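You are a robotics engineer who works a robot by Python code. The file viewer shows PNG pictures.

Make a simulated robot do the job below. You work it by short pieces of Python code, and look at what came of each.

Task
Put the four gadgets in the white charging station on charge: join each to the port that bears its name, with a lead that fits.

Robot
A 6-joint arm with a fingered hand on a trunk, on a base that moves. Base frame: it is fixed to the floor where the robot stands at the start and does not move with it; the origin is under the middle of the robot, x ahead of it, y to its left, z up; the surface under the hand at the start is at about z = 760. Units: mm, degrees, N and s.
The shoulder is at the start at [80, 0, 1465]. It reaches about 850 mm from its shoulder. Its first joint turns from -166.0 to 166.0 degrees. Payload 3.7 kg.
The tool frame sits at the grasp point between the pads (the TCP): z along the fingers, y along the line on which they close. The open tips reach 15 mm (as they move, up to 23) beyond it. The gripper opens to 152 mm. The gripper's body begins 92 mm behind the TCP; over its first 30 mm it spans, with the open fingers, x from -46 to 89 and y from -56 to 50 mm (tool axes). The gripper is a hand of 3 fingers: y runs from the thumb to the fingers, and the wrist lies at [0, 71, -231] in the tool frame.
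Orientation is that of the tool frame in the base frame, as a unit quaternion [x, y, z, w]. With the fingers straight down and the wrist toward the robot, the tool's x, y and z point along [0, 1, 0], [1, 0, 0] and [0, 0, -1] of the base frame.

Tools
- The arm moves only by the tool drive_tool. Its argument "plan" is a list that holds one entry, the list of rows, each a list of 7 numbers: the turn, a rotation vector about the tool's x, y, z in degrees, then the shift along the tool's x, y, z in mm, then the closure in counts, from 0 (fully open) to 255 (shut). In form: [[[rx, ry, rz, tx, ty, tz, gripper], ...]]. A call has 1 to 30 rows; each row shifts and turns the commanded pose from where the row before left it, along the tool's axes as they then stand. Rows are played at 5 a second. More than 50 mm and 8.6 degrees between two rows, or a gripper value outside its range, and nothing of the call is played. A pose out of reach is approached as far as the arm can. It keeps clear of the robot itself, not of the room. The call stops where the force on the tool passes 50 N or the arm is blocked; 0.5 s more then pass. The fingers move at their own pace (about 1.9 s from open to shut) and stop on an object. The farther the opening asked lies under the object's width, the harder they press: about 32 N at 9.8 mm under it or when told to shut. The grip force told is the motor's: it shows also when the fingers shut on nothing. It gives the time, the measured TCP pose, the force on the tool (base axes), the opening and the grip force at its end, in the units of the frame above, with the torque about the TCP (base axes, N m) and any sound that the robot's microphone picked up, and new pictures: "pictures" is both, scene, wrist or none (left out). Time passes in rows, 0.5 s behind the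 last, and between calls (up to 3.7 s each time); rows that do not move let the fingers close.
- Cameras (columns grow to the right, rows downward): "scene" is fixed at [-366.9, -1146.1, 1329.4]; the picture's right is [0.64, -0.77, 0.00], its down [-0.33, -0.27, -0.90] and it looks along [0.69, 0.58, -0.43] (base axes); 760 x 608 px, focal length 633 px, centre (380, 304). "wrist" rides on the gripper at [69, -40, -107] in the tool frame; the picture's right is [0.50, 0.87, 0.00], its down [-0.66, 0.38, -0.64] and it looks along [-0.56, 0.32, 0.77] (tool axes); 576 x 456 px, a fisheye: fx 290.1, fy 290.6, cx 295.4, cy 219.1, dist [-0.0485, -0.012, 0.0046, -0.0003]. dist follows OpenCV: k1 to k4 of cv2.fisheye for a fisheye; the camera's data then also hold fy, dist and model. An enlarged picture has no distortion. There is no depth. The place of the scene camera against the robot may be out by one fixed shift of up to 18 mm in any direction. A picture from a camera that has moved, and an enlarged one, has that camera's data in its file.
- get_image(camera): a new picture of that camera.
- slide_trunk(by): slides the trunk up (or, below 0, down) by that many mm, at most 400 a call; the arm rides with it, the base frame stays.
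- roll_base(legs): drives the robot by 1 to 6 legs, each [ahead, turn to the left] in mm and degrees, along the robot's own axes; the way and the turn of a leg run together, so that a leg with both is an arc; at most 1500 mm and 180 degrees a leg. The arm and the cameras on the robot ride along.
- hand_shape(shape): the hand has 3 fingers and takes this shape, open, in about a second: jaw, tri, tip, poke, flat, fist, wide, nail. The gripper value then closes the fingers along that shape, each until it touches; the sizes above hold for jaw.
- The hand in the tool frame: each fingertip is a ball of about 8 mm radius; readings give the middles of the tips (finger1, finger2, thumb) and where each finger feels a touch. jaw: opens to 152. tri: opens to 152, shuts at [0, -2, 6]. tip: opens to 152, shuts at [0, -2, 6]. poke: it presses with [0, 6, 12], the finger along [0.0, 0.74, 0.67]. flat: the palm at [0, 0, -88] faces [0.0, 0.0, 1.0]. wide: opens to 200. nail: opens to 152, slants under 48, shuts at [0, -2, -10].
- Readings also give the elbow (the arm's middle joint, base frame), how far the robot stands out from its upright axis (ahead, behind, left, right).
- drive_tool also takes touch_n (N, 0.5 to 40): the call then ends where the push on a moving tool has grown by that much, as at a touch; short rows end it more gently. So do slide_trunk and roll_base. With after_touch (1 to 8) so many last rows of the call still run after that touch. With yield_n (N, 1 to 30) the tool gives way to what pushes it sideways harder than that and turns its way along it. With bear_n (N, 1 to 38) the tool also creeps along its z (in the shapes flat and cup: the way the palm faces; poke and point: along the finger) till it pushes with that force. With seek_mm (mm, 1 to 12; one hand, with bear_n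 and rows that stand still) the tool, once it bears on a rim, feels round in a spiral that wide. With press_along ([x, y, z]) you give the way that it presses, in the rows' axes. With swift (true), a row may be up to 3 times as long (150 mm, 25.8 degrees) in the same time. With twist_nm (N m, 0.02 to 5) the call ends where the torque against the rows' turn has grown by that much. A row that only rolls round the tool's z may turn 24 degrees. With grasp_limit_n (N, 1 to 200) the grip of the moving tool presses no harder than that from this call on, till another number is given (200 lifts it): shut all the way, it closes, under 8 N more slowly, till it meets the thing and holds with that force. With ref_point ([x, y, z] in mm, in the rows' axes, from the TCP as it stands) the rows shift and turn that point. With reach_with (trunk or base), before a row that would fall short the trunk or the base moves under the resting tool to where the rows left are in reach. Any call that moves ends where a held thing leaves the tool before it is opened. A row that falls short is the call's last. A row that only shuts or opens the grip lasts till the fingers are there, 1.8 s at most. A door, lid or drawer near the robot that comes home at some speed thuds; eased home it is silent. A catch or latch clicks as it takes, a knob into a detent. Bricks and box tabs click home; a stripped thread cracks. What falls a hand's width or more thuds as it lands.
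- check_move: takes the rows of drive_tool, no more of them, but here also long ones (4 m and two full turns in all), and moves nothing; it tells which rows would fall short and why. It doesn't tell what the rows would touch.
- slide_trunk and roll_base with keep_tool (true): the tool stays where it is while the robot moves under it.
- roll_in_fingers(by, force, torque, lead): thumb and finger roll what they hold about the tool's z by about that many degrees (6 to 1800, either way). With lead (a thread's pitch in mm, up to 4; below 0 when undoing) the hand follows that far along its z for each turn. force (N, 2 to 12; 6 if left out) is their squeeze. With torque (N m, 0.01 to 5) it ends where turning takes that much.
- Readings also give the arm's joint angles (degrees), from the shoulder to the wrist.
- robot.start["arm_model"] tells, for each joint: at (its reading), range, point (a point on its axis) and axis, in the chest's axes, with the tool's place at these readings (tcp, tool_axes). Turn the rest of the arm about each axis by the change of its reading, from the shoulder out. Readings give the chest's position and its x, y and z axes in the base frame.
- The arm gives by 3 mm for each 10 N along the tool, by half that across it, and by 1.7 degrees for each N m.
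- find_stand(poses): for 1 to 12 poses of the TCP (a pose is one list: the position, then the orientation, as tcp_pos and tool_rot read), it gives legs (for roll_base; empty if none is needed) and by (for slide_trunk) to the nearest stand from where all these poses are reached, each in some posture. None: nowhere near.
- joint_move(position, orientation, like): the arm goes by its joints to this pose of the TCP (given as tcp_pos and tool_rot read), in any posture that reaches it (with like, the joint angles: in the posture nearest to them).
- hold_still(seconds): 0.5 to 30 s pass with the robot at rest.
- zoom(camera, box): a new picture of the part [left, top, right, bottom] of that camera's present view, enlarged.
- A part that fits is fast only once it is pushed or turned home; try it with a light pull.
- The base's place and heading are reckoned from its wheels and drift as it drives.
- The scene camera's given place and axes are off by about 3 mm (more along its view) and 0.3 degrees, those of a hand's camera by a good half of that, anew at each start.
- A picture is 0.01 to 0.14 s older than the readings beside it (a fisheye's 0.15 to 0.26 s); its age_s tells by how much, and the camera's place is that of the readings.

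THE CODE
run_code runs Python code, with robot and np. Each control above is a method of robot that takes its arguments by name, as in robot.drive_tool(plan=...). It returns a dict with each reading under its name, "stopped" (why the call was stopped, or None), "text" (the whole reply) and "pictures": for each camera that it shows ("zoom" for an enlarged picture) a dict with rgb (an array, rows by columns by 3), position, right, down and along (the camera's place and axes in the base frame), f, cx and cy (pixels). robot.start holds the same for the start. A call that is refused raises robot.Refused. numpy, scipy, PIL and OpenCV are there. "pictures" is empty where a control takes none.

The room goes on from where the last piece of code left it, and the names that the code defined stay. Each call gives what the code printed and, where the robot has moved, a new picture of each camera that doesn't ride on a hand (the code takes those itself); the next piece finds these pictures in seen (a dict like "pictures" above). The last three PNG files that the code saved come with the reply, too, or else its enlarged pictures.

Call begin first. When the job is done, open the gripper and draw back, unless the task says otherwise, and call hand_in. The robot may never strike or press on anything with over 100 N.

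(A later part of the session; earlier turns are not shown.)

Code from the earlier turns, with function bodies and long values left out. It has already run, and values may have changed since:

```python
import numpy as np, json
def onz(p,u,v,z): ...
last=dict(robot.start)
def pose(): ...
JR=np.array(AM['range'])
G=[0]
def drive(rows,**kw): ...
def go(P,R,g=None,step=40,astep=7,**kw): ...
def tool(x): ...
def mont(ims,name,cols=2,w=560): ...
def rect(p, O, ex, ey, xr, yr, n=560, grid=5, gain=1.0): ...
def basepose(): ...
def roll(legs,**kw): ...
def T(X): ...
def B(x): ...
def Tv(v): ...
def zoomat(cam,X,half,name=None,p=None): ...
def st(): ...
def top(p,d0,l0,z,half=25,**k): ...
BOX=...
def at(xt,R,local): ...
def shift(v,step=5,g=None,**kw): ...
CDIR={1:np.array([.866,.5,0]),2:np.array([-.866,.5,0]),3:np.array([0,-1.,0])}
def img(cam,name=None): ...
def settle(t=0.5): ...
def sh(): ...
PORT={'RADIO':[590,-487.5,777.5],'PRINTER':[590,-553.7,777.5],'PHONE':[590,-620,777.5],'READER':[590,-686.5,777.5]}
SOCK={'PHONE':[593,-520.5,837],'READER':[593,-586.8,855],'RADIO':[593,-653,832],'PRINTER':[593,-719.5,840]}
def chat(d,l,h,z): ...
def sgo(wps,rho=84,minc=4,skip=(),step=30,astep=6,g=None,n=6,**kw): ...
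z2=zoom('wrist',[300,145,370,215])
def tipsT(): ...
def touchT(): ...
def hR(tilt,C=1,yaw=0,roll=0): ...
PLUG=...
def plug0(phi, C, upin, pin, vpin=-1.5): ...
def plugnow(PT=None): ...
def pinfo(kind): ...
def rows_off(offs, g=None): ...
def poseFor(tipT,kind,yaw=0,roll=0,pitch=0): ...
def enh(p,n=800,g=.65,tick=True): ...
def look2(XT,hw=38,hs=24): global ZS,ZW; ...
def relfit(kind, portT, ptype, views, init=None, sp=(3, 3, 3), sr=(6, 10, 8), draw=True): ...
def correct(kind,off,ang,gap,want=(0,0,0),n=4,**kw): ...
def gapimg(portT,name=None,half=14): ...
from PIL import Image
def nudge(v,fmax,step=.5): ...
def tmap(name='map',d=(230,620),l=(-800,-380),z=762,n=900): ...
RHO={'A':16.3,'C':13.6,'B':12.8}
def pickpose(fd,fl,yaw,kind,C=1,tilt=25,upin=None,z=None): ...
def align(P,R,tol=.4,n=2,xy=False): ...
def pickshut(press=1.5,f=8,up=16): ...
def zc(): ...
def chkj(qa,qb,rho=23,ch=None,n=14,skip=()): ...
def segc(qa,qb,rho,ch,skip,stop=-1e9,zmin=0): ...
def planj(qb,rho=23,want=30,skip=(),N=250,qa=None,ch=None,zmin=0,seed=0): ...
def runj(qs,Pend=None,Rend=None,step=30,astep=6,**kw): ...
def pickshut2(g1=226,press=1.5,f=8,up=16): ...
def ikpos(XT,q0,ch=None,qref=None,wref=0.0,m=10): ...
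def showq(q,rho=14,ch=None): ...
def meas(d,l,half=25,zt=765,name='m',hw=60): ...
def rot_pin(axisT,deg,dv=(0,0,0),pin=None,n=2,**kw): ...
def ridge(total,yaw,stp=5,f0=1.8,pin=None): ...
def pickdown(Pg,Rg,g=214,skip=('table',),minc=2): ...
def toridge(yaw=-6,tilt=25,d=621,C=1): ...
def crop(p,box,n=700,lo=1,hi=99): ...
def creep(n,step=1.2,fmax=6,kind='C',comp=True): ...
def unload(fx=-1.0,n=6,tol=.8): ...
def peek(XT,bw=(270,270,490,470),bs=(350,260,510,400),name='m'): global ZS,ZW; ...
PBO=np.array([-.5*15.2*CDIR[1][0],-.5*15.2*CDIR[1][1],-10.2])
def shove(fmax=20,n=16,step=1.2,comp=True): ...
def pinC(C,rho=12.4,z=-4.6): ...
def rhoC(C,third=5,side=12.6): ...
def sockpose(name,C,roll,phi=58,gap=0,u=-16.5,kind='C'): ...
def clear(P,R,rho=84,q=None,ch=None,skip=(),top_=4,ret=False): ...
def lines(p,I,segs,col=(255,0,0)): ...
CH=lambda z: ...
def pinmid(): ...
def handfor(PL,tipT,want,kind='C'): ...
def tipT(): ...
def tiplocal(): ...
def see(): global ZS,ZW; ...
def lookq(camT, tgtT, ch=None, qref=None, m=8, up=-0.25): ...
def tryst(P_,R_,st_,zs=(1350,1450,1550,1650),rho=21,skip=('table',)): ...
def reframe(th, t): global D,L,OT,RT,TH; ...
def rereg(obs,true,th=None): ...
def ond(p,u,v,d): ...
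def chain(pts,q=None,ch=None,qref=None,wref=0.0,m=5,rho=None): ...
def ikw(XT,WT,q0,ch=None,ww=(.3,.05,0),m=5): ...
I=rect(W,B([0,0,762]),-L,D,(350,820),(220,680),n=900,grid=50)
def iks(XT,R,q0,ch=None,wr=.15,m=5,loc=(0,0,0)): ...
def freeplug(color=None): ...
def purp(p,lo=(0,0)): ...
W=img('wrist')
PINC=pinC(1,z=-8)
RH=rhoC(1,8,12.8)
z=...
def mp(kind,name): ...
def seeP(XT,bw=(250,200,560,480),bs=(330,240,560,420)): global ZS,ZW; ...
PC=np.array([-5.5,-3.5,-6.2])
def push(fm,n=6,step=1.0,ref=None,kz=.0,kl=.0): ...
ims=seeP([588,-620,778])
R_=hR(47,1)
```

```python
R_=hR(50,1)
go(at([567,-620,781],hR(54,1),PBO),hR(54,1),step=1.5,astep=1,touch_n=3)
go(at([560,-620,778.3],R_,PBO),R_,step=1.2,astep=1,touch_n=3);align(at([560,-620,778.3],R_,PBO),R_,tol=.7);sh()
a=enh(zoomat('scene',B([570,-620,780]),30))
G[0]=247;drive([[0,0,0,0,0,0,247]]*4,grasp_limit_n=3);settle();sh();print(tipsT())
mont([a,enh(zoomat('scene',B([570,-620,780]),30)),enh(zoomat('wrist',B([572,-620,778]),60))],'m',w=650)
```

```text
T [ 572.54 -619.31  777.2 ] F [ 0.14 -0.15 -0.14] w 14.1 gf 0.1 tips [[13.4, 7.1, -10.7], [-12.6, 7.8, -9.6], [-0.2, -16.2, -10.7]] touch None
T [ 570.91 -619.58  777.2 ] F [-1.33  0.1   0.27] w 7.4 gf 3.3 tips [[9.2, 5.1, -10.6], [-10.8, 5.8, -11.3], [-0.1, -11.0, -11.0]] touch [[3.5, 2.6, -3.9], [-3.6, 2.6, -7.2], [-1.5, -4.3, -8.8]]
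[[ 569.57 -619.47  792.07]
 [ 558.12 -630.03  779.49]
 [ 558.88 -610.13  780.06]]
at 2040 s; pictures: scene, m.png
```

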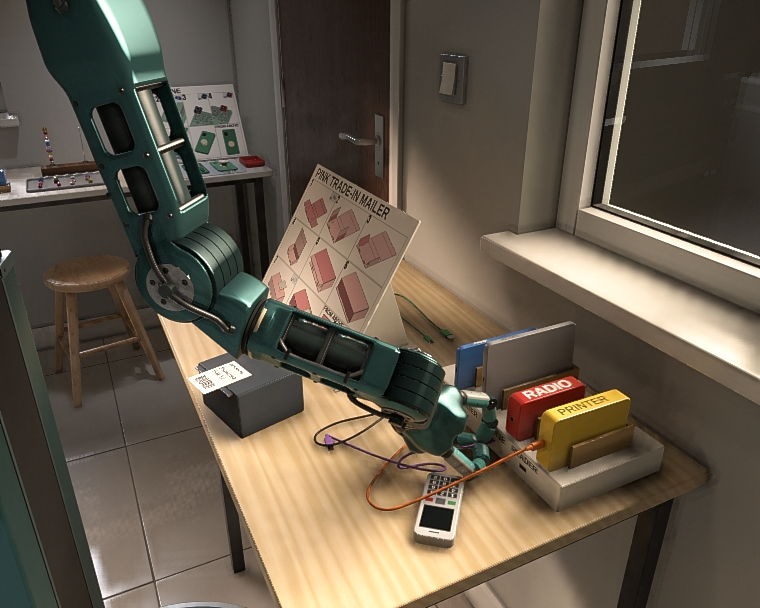

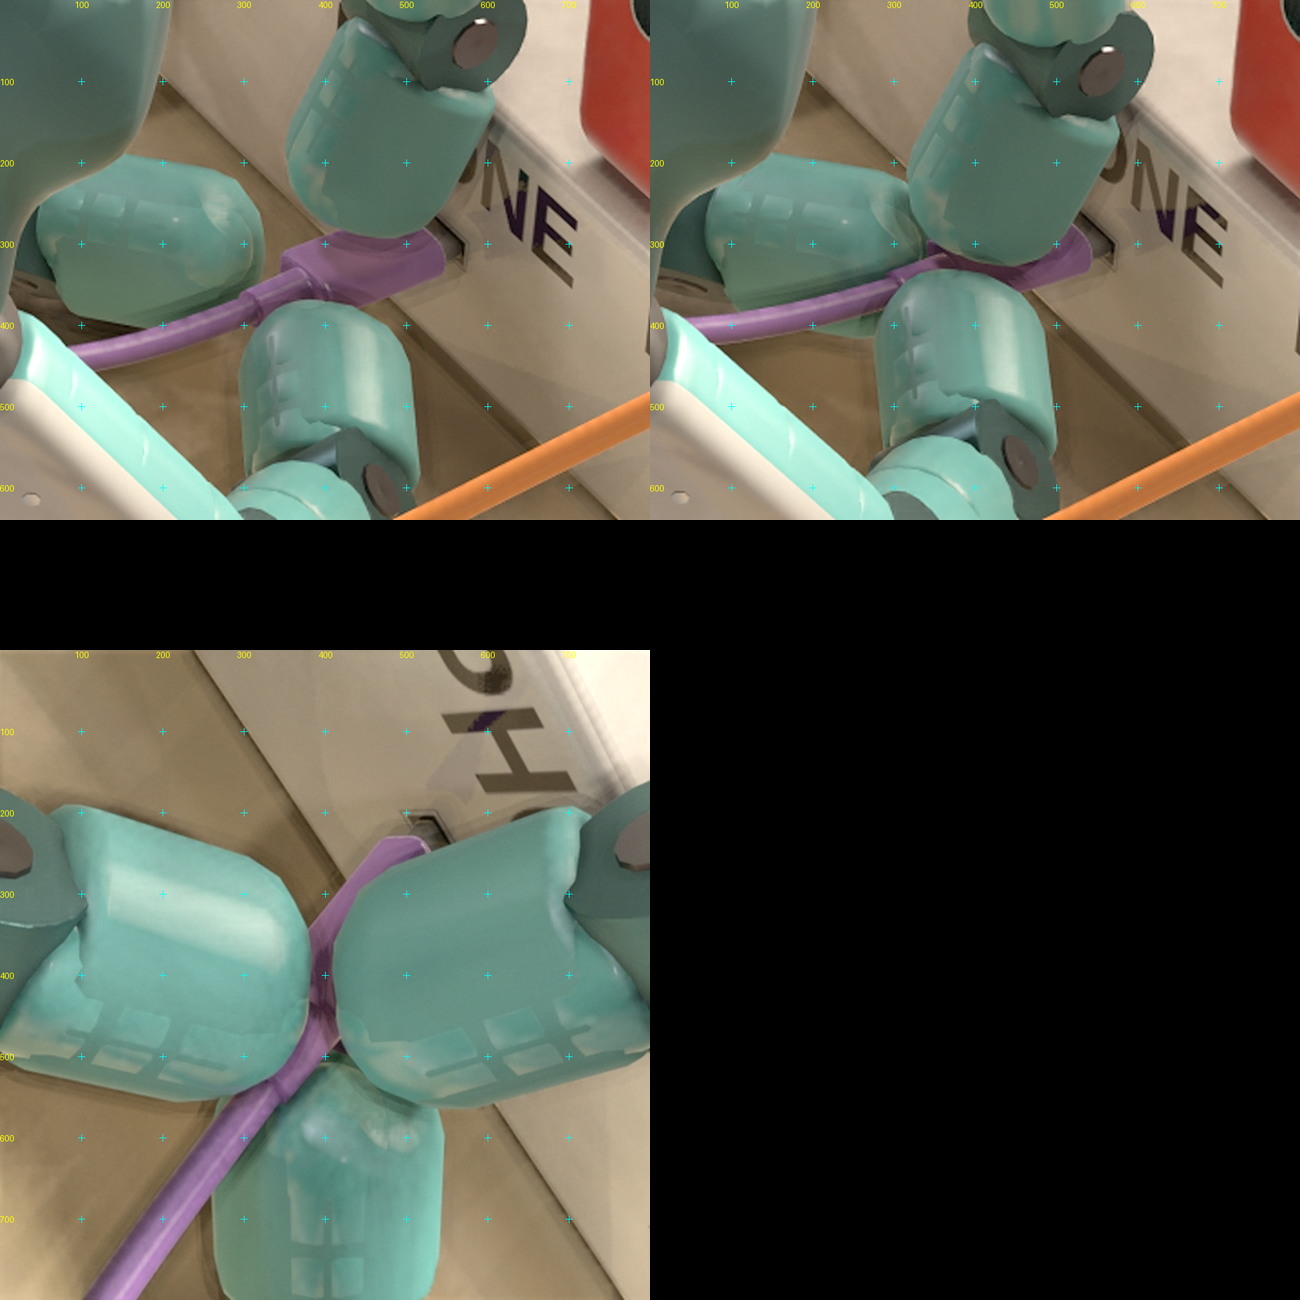

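```python
nudge([.8,0,-1.6],6)
drive([[0,0,0,0,0,0,247]]*2,grasp_limit_n=20);settle();sh()
a=enh(zoomat('scene',B([570,-620,780]),30))
h=shove(14,n=8)
mont([a,enh(zoomat('scene',B([570,-620,780]),30)),enh(zoomat('wrist',B([572,-620,778]),60))],'m',w=650)
```

```text
[ 571.13 -619.91  775.8 ] F [-3.11 -0.17  0.94] w 7.4 gf 2.8 [array([ 570.97, -620.9 ,  781.34]), array([ 565.63, -624.81,  777.46]), array([ 563.82, -615.94,  779.26])] None [] []
T [ 570.85 -619.86  775.8 ] F [-3.62 -0.07  1.76] w 6.3 gf 4.9 tips [[9.2, 5.1, -10.6], [-10.8, 5.8, -11.3], [0.4, -10.9, -10.1]] touch [[3.0, 2.9, -4.1], [-4.9, 4.2, -5.7], [-0.4, -4.4, -7.5]]
[ 570.99 -619.88  775.5 ] F [-4.5  -0.44  1.22] w 6.9 gf 4.9 [array([ 569.9, -620.5,  781. ]), array([ 565.8, -624.8,  778.4]), array([ 564.1, -615.2,  778.1])] None
[ 571.16 -619.77  775.4 ] F [-7.51 -0.18  1.54] w 6.7 gf 5.0 [array([ 569.7, -620.3,  780.2]), array([ 566.2, -625.4,  777.4]), array([ 564.7, -614.9,  778.7])] None
[ 571.37 -619.38  775.9 ] F [-10.12  -0.69   0.55] w 7.7 gf 4.9 [array([ 571.2, -620.5,  781.4]), array([ 565.8, -625.4,  778.8]), array([ 564.8, -614.7,  778.8])] None
[ 573.06 -617.25  775.8 ] F [-11.28  -0.52   1.37] w 7.6 gf 5.3 [array([ 571.7, -617.8,  781.9]), array([ 567.6, -622.3,  779.2]), array([ 566.8, -612.2,  779.4])] None
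[ 573.19 -618.13  775.5 ] F [-12.64  -0.1    1.28] w 7.8 gf 5.1 [array([ 571.4, -619.5,  781.5]), array([ 566.9, -623.4,  778.6]), array([ 567.2, -613.1,  778.6])] None
[ 573.36 -618.38  775.9 ] F [-14.36  -0.03   0.87] w 8.1 gf 4.9 [array([ 571.2, -619.9,  782.8]), array([ 567.4, -623.6,  777.9]), array([ 567.1, -613.8,  779.3])] None
at 2051 s; pictures: scene, m.png
```

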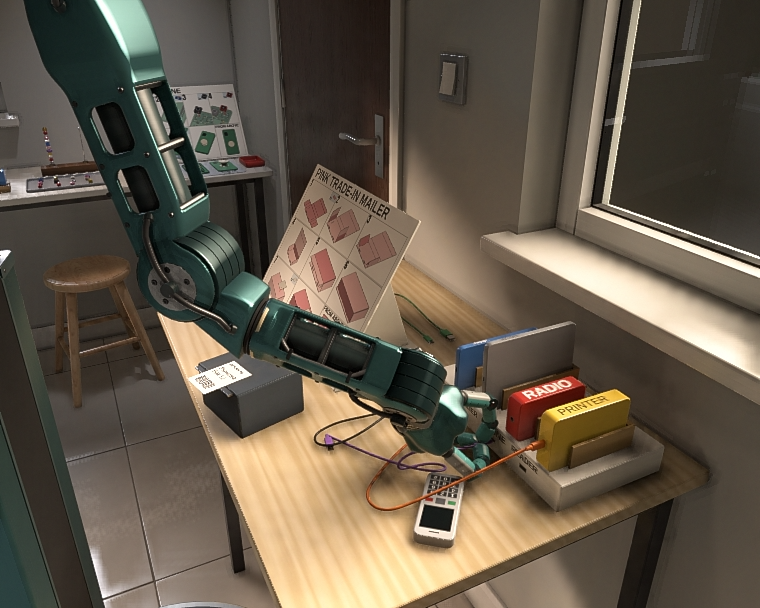

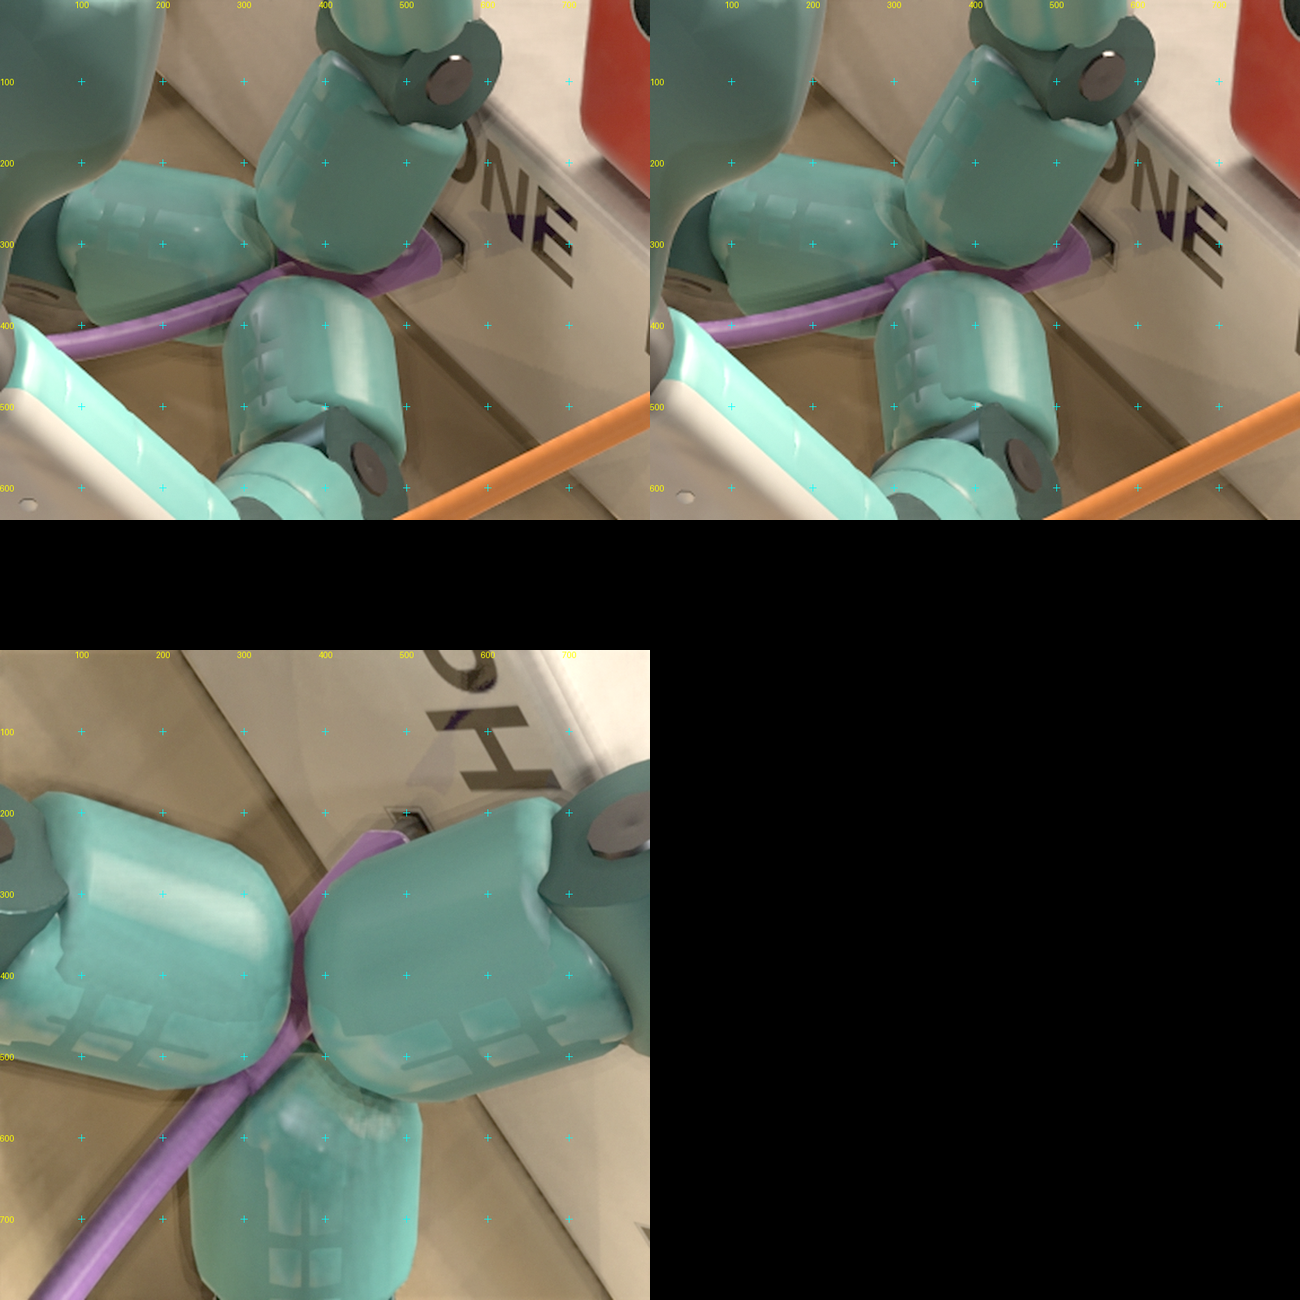

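```python
import inspect
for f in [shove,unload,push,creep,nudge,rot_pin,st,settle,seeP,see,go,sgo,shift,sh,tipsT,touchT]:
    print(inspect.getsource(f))
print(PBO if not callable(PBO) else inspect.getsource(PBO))
```

```text
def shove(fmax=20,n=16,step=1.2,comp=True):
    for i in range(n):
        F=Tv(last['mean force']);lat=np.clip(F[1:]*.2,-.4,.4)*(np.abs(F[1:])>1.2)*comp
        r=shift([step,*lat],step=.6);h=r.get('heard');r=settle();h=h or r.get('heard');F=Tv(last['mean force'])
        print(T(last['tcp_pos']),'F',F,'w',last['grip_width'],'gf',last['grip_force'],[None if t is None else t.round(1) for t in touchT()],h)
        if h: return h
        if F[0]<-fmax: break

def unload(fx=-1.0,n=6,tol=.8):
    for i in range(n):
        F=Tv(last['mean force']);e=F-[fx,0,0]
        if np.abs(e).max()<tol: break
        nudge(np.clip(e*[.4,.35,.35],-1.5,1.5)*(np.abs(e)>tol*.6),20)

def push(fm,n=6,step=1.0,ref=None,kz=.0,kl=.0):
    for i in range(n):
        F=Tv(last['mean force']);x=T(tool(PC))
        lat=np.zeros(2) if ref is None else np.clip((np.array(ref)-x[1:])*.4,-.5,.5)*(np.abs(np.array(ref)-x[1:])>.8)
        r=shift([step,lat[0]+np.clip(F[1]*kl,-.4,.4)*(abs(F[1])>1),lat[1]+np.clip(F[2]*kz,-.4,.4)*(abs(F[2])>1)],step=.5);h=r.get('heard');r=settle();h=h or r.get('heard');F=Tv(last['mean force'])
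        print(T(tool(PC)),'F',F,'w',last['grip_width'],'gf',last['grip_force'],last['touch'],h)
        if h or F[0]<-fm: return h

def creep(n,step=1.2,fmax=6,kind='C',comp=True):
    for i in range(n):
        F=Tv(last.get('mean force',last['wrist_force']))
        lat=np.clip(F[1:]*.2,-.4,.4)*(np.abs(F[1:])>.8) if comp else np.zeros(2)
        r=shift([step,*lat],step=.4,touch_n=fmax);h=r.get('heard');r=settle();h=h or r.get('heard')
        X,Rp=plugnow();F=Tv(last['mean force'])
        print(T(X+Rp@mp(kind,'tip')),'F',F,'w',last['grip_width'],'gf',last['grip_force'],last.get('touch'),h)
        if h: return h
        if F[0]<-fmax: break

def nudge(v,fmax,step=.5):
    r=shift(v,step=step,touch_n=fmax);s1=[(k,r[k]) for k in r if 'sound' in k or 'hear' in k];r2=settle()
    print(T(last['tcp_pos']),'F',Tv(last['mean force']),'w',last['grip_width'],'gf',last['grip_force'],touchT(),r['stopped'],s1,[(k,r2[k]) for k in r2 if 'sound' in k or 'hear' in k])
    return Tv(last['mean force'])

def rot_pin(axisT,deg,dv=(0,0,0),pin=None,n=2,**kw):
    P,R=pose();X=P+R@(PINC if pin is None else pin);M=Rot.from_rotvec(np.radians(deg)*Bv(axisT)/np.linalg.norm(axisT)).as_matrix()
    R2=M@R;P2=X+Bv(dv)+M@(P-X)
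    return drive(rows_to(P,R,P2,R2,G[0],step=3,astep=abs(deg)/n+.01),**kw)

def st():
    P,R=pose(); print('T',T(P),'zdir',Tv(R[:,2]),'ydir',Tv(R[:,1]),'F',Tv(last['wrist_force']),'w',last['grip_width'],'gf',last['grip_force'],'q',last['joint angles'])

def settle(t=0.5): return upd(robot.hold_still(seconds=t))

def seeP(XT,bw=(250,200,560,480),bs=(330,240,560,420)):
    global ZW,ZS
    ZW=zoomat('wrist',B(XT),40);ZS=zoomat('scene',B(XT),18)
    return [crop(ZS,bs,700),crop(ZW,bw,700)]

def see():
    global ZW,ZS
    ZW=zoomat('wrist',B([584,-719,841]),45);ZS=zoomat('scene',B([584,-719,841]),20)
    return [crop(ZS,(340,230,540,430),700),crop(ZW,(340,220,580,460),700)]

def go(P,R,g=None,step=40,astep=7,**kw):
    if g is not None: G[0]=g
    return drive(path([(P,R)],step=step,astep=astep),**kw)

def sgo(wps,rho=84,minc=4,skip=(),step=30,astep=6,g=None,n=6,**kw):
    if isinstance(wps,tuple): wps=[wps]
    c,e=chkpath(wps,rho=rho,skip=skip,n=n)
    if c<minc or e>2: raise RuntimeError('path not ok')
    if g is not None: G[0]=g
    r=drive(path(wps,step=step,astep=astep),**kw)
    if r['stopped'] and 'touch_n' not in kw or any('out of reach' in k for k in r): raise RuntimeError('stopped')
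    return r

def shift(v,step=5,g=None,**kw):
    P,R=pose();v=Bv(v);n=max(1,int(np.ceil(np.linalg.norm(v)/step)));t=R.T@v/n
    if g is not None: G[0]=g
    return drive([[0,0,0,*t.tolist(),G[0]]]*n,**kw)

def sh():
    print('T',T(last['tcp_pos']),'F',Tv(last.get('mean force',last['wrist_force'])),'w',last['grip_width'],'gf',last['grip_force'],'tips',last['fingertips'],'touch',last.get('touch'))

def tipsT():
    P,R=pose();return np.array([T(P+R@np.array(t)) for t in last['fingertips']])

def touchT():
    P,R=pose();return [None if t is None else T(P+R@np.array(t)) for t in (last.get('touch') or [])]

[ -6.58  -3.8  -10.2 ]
at 2051 s; pictures: none, as the robot has not moved
```

```python
settle();sh();st();print(tipsT(),touchT())
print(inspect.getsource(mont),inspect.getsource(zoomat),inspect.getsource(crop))
mont(seeP([582,-620,778]))
```

```text
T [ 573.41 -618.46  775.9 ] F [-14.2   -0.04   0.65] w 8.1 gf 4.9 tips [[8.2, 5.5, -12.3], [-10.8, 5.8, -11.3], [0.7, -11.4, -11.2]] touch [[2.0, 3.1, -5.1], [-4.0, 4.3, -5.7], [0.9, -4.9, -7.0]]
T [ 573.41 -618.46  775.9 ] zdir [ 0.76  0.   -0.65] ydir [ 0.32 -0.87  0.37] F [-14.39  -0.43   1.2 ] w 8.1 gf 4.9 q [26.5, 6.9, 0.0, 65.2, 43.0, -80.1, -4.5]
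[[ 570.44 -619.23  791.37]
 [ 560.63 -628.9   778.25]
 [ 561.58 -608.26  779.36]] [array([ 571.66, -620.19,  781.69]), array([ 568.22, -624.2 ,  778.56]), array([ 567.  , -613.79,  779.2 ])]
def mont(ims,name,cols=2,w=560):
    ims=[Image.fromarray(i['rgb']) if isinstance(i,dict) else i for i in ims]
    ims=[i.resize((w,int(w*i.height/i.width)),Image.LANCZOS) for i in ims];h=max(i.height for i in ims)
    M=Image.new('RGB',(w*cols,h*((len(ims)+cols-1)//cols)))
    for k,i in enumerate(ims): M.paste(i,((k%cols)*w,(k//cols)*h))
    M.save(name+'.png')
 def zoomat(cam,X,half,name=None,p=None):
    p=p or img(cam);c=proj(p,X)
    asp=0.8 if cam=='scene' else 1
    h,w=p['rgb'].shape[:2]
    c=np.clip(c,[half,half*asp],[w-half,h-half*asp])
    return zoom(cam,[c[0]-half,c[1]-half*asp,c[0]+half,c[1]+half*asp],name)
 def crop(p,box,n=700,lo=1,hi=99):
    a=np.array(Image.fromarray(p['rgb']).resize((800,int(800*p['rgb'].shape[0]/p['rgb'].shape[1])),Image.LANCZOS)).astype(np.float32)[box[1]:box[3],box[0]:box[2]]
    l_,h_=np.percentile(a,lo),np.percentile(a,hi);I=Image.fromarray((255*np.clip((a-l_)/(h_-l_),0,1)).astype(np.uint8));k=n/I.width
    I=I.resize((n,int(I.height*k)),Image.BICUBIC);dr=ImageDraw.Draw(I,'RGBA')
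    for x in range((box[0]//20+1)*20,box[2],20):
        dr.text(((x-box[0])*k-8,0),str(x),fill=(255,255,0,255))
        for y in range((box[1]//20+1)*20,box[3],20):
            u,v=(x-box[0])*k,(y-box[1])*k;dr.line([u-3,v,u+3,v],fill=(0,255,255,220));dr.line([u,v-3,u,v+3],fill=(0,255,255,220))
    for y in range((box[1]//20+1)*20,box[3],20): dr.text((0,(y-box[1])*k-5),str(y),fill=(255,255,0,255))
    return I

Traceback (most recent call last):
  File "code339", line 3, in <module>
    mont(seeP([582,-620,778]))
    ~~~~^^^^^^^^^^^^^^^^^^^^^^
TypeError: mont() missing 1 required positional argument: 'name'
at 2051 s; pictures: scene, 2717_zoom.png, 2719_zoom.png
```

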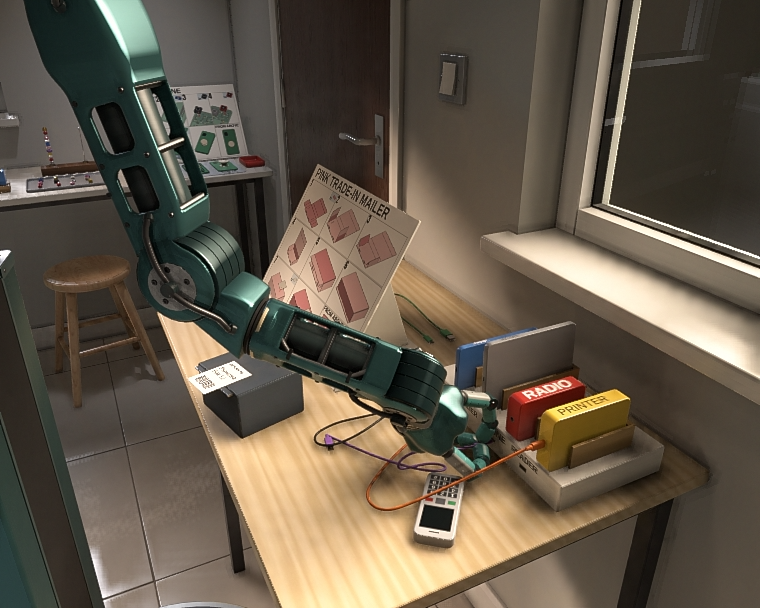

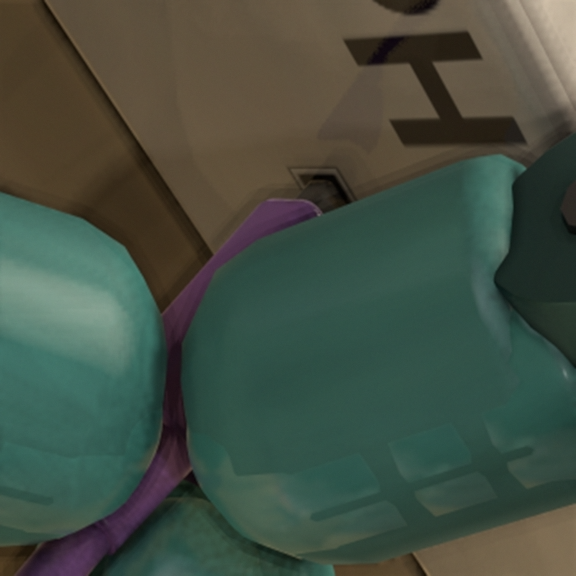

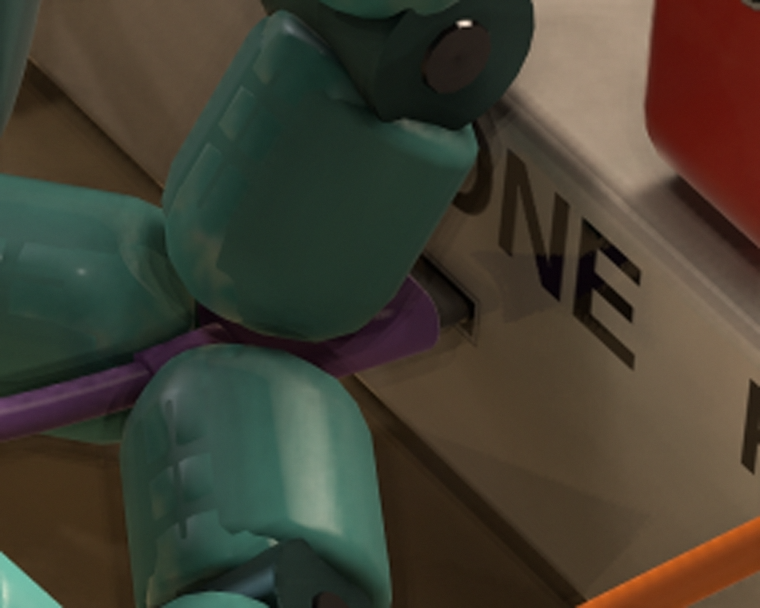

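```python
nudge([0,-0.9,-0.5],25)
h=shove(22,n=8,step=1.0)
mont(seeP([584,-620,778]),'a')
```

```text
[ 573.41 -618.46  775.9 ] F [-14.25   0.22   1.11] w 8.1 gf 5.4 [array([ 572.07, -620.85,  781.4 ]), array([ 568.15, -623.61,  778.94]), array([ 566.53, -613.35,  779.57])] None [] []
[ 572.51 -619.09  776.  ] F [-15.94   0.86   0.89] w 8.2 gf 4.7 [array([ 570.5, -619.1,  783. ]), array([ 566.7, -624.9,  779.1]), array([ 566.2, -614.7,  779.2])] None
heard snap
[ 575.86 -618.84  776.3 ] F [-11.95   0.31   1.26] w 8.3 gf 4.5 [array([ 576.3, -618.9,  785.6]), array([ 570. , -624.3,  779.3]), array([ 569.5, -614.2,  779.5])] snap
at 2055 s; pictures: scene, a.png
```

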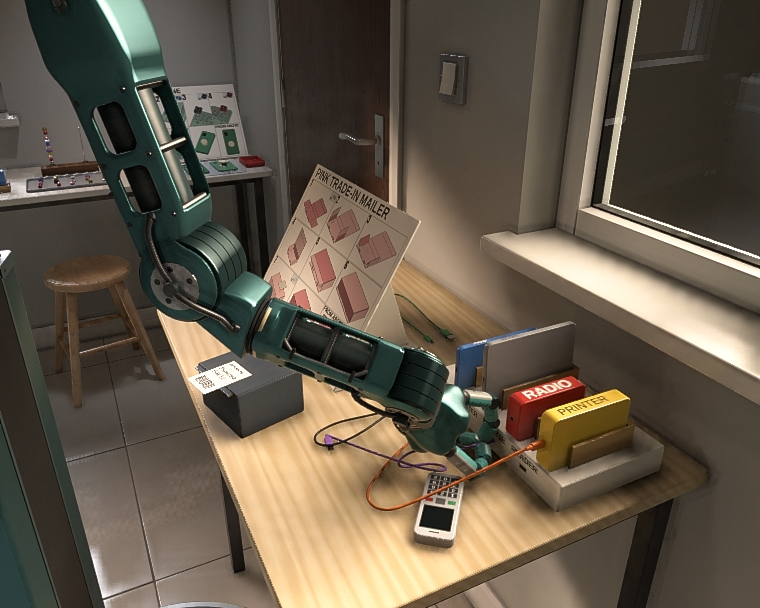

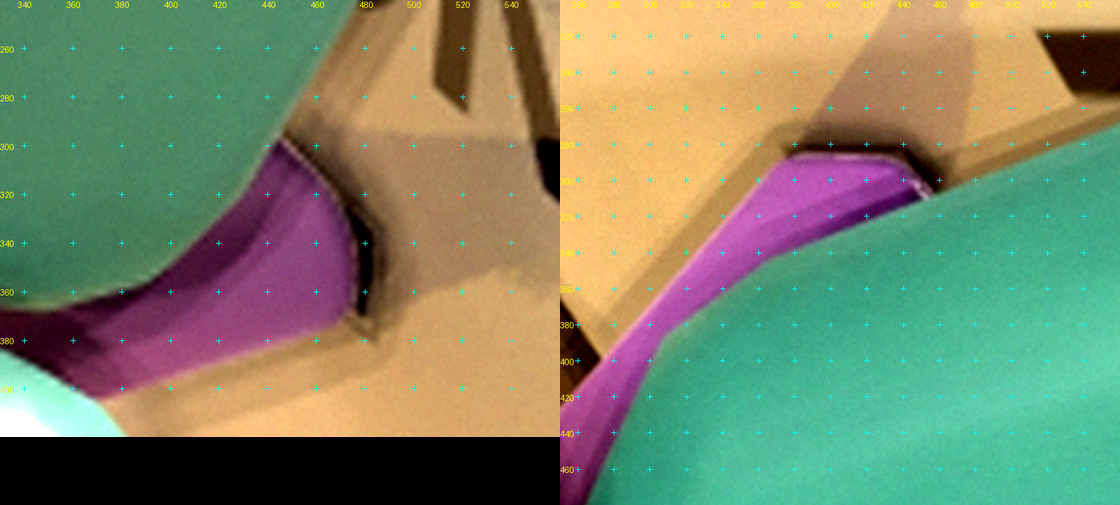

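```python
r=shift([-3,0,0],step=1);settle();sh()
unload(0,n=3);sh()
shift([-1,0,0],step=1,g=234);shift([0,0,0],g=234);settle();sh();print(tipsT())
```

```text
T [ 575.78 -618.9   776.6 ] F [-7.14  0.81  0.96] w 7.4 gf 5.3 tips [[8.2, 5.5, -12.3], [-10.8, 5.8, -11.3], [0.7, -11.4, -11.2]] touch [[2.7, 0.8, -5.2], [-3.7, 4.6, -6.0], [0.8, -5.2, -6.1]]
[ 575.59 -619.15  776.6 ] F [-5.52  0.69  1.19] w 7.3 gf 5.2 [array([ 573.36, -618.72,  782.66]), array([ 570.1 , -624.71,  778.59]), array([ 570.49, -615.02,  779.58])] None [] []
[ 575.4 -619.4  776.9] F [-2.68  0.44  1.14] w 7.1 gf 5.3 [array([ 573.31, -618.94,  782.66]), array([ 570.88, -624.49,  778.64]), array([ 569.82, -614.6 ,  779.47])] None [] []
[ 574.6  -619.83  777.9 ] F [-1.25  0.06  0.01] w 5.9 gf 3.5 [array([ 571.47, -619.14,  782.41]), array([ 569.69, -625.08,  779.03]), array([ 569.13, -615.45,  779.65])] None [] []
T [ 574.6  -619.83  777.9 ] F [-1.25  0.06  0.01] w 5.9 gf 3.5 tips [[6.7, 4.2, -11.8], [-9.9, 5.8, -9.4], [-0.2, -11.8, -10.5]] touch [[1.6, 0.1, -5.3], [-4.6, 3.4, -4.5], [0.3, -4.9, -5.3]]
T [ 573.56 -619.21  776.7 ] F [ 0.12 -0.04  0.11] w 11.6 gf 0.0 tips [[12.3, 6.6, -11.3], [-13.2, 7.2, -9.2], [-0.3, -14.0, -9.1]] touch None
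[[ 573.89 -618.83  794.65]
 [ 561.49 -632.05  776.58]
 [ 561.92 -607.24  777.04]]
at 2063 s; pictures: scene
```

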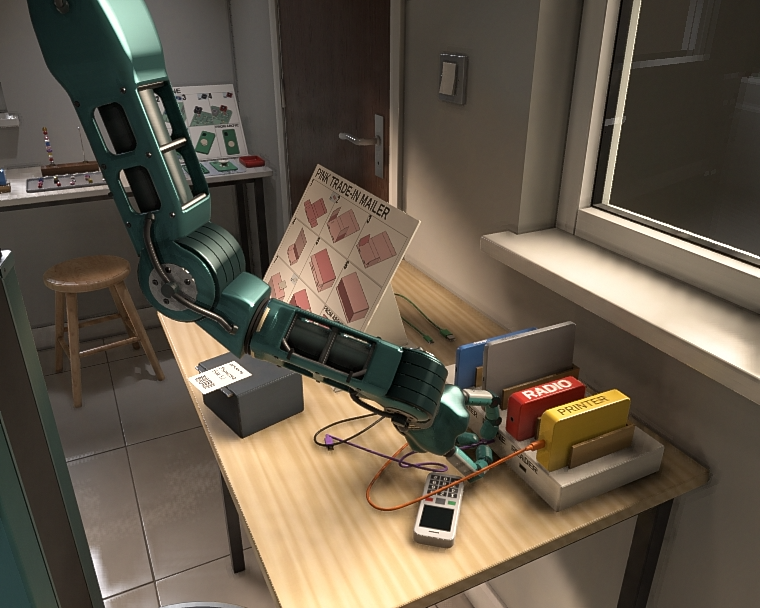

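```python
shift([-4,0,2],step=2,g=222,touch_n=4);settle();sh();print(tipsT())
P,R=pose();print(clear(P,R,20))
r=shift([-5,0,22],step=3,g=218,touch_n=4);print(r['stopped']);sh()
r=shift([-20,0,40],step=6,touch_n=5);print(r['stopped']);sh()
mont(seeP([575,-620,778],bw=(100,100,700,700),bs=(100,100,700,550)),'a')
```

```text
T [ 569.57 -619.4   780.3 ] F [-0.23  0.39  0.12] w 20.0 gf 0.0 tips [[14.8, 9.4, -9.8], [-16.1, 9.0, -9.9], [-0.1, -17.5, -9.8]] touch None
[[ 573.34 -620.21  800.01]
 [ 555.93 -635.25  779.39]
 [ 556.37 -604.31  779.89]]
[(0.5, 'handset', 'f2.1.1.0'), (5.2, 'station', 'f1.0.0.3'), (6.1, 'table', 'f2.0.1.0'), (13.3, 'gRADIO', 'f1.0.1.0')]
None
T [ 564.96 -618.69  801.5 ] F [ 0.53 -0.24 -0.1 ] w 21.8 gf 0.1 tips [[16.7, 9.8, -10.4], [-17.0, 9.3, -10.1], [0.2, -19.1, -9.9]] touch None
None
T [ 545.44 -619.61  842.8 ] F [0.11 0.2  0.7 ] w 21.8 gf 0.0 tips [[16.7, 9.8, -10.4], [-17.0, 9.3, -10.1], [0.2, -19.1, -9.9]] touch None
at 2068 s; pictures: scene, a.png
```

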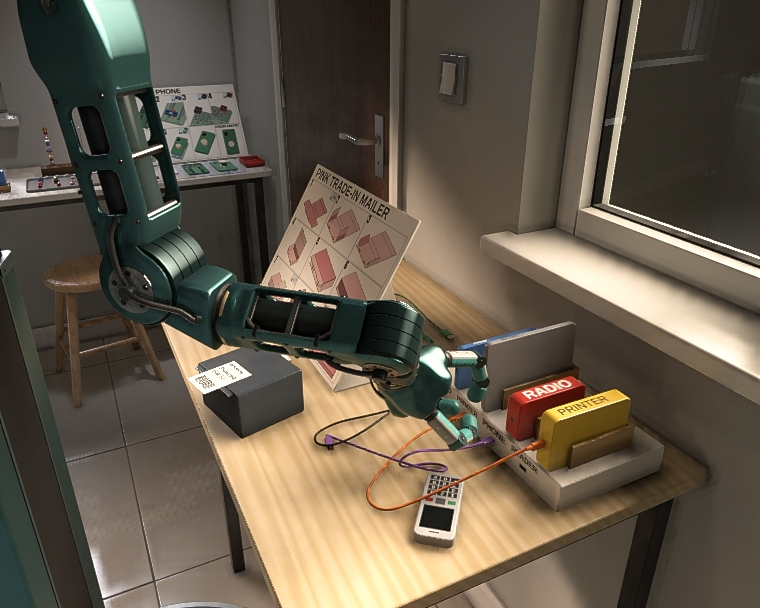

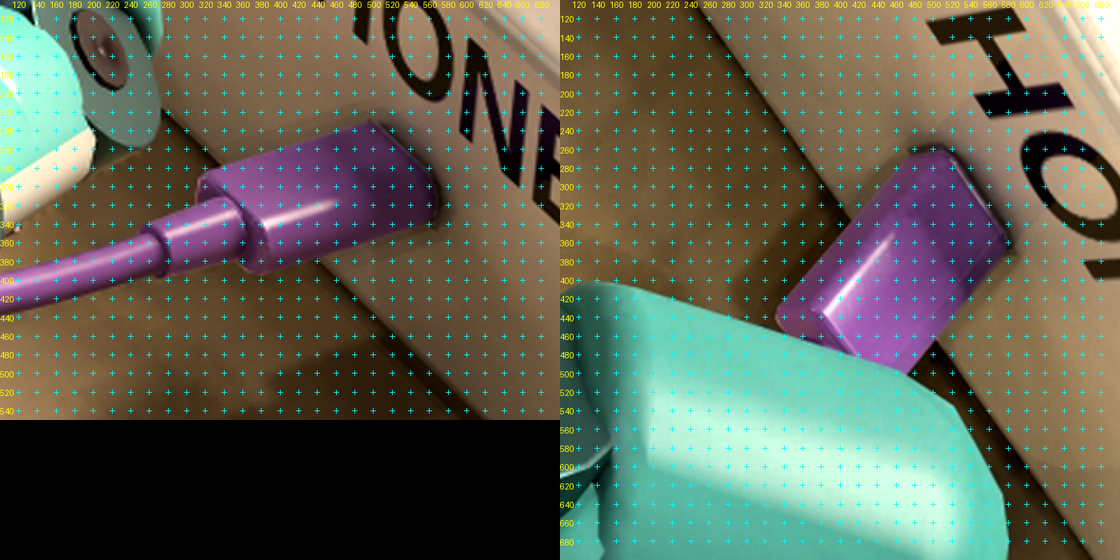

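```python
r=shift([-40,0,60],step=15,touch_n=6);print(r['stopped'])
print(PINC,PC,PLUG,SOCK,PORT)
```

```text
None
[-5.37 -3.1  -8.  ] [-5.5 -3.5 -6.2] {'A': {'Lb': 22, 'w': 15.3, 't': 8, 'Ls': 12, 'ws': 12, 'ts': 4.5}, 'C': {'Lb': 18.5, 'w': 10.8, 't': 6, 'Ls': 6.8, 'ws': 8.2, 'ts': 2.5, 'Lr': 8.5}, 'B': {'Lb': 22, 'w': 9, 't': 9, 'Ls': 9, 'ws': 5.5, 'ts': 5.5}} {'PHONE': [593, -520.5, 837], 'READER': [593, -586.8, 855], 'RADIO': [593, -653, 832], 'PRINTER': [593, -719.5, 840]} {'RADIO': [590, -487.5, 777.5], 'PRINTER': [590, -553.7, 777.5], 'PHONE': [590, -620, 777.5], 'READER': [590, -686.5, 777.5]}
at 2071 s; pictures: scene
```

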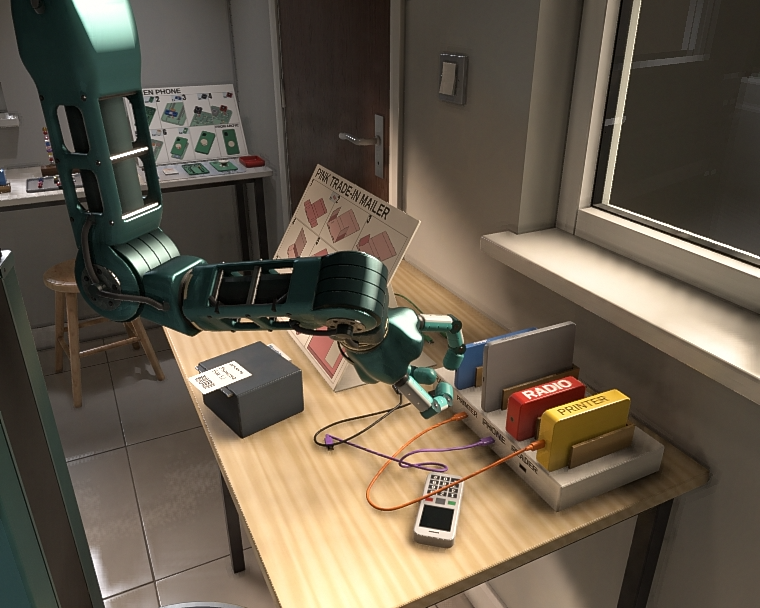

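```python
BOX['pP']=([563,-626,774],[590,-614,781])
q=lookq([400,-520,1030],[420,-530,760],qref=[10,0,0,90,20,-60,0],up=-.25)
qs,c=planj(q,rho=21)
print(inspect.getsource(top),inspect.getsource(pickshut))
```

```text
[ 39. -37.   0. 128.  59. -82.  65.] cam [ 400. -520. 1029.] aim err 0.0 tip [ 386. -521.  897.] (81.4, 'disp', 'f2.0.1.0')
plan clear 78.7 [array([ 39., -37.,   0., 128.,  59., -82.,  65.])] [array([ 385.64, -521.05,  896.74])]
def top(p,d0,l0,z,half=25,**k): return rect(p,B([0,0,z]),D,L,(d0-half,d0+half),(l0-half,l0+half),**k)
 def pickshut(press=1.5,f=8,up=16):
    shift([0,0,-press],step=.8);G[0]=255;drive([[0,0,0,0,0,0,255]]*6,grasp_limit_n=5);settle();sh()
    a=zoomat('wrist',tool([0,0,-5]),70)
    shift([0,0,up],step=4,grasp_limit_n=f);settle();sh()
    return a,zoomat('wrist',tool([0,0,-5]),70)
at 2071 s; pictures: none, as the robot has not moved
```

```python
runj(qs);settle()
W=img('wrist');z=zoomat('wrist',B([440,-530,762]),130,None,W)
I=rect(z,B([0,0,763]),-L,D,(400,680),(330,600),n=900,grid=20,gain=1.3);I.save('a.png')
z2=zoomat('scene',B([390,-510,765]),25);enh(z2).save('b.png')
```

```text
STOP: None ["row 9 (row 9: the arm would meet the robot's body; short by 9.0 mm and 4.0 degrees)"]
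Traceback (most recent call last):
  File "code346", line 1, in <module>
    runj(qs);settle()
    ~~~~^^^^
  File "code128", line 30, in runj
    if r['stopped'] or any('out of reach' in k for k in r): raise RuntimeError('stopped')
                                                            ^^^^^^^^^^^^^^^^^^^^^^^^^^^^^
RuntimeError: stopped
at 2073 s; pictures: scene
```

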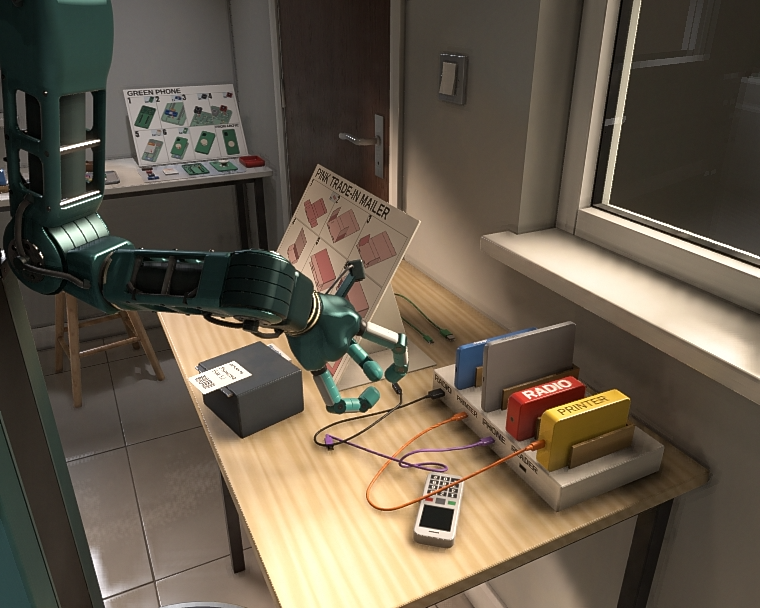

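```python
settle();st()
W=img('wrist');z=zoomat('wrist',B([440,-530,762]),130,None,W)
I=rect(z,B([0,0,763]),-L,D,(400,680),(330,600),n=900,grid=20,gain=1.3);I.save('a.png')
z2=zoomat('scene',B([390,-510,765]),25);enh(z2).save('b.png');Image.fromarray(W['rgb']).save('c.png')
```

```text
T [ 440.4  -576.77  885.2 ] zdir [ 0.63 -0.16 -0.76] ydir [-0.16 -0.98  0.07] F [-0.16 -0.47  0.4 ] w 21.8 gf 0.0 q [37.2, -22.9, 0.0, 119.3, 51.5, -93.8, 38.8]
at 2074 s; pictures: scene, a.png, b.png, c.png
```

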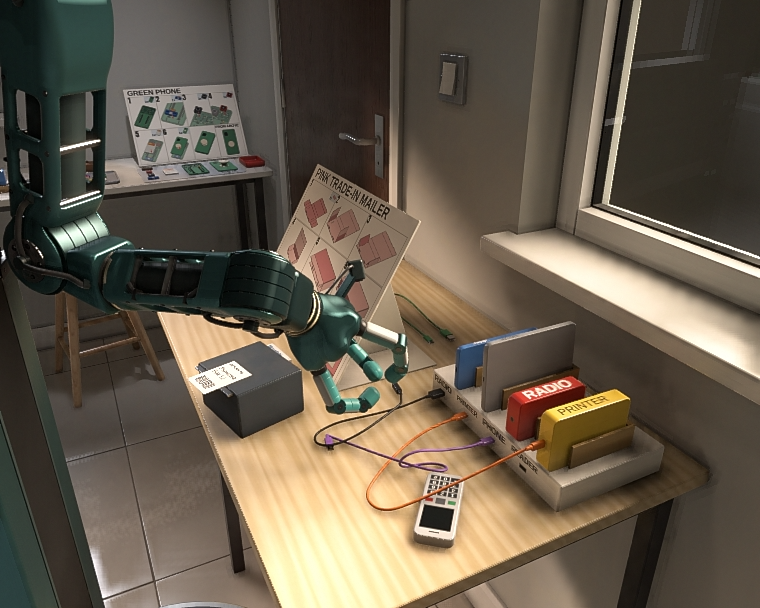

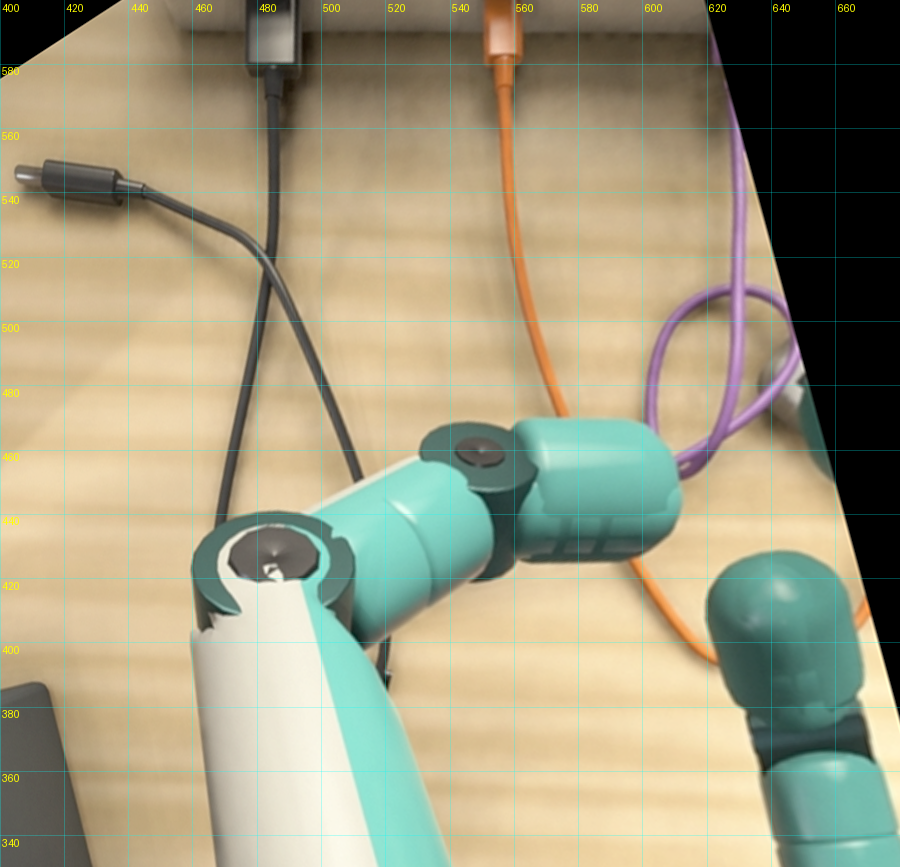

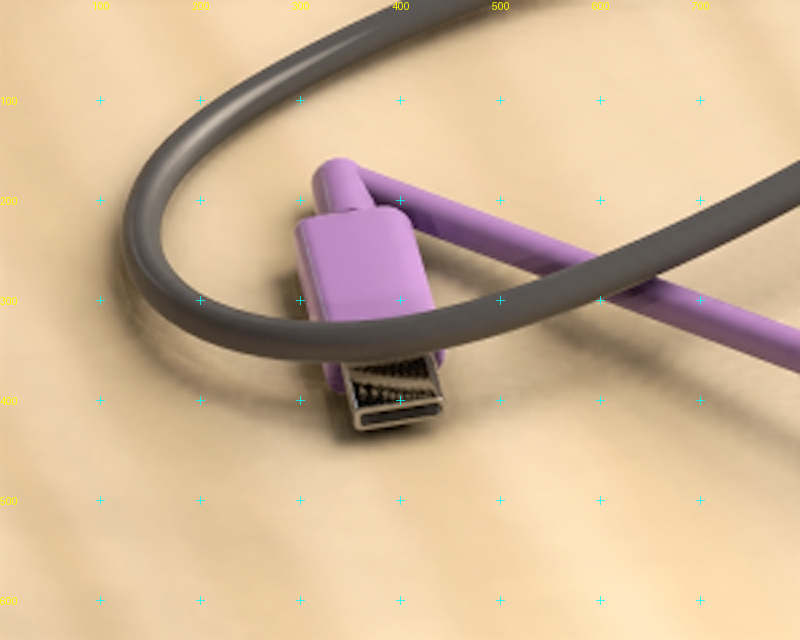

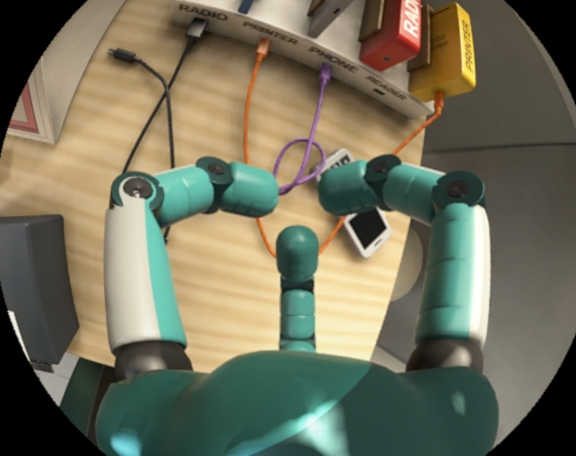

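```python
print(basepose(),last['chest position'])
for n,uv in dict(tip=(398,412),rear=(353,213),relief=(335,170)).items(): print(n,T(onz(z2,uv[0]*z2['rgb'].shape[1]/800,uv[1]*z2['rgb'].shape[1]/800,765)))
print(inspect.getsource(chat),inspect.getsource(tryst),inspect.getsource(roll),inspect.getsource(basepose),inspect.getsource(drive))
print(JR,CDIR,RHO,RH)
```

```text
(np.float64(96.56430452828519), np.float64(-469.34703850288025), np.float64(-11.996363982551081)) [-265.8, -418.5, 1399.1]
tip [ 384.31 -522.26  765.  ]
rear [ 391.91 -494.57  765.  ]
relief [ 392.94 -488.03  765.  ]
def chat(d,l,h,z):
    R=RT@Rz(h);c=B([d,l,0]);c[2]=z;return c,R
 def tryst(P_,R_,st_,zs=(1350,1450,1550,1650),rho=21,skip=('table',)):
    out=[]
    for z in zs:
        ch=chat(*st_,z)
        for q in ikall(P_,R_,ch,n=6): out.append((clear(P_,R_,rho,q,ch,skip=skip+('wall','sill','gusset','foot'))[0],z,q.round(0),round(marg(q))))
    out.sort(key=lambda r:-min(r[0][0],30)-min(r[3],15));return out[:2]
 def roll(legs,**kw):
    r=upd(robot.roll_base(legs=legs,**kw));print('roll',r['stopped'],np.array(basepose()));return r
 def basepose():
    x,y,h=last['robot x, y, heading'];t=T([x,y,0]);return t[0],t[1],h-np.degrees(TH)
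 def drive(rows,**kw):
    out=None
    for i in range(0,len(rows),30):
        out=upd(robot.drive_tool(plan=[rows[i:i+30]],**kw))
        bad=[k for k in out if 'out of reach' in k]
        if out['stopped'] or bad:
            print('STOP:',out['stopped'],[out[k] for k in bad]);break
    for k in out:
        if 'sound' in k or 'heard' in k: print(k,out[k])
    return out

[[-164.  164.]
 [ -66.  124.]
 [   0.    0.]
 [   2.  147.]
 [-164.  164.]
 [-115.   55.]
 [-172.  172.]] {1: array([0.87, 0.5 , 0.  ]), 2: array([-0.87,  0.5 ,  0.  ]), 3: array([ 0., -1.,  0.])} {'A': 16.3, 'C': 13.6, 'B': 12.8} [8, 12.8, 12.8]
at 2074 s; pictures: none, as the robot has not moved
```

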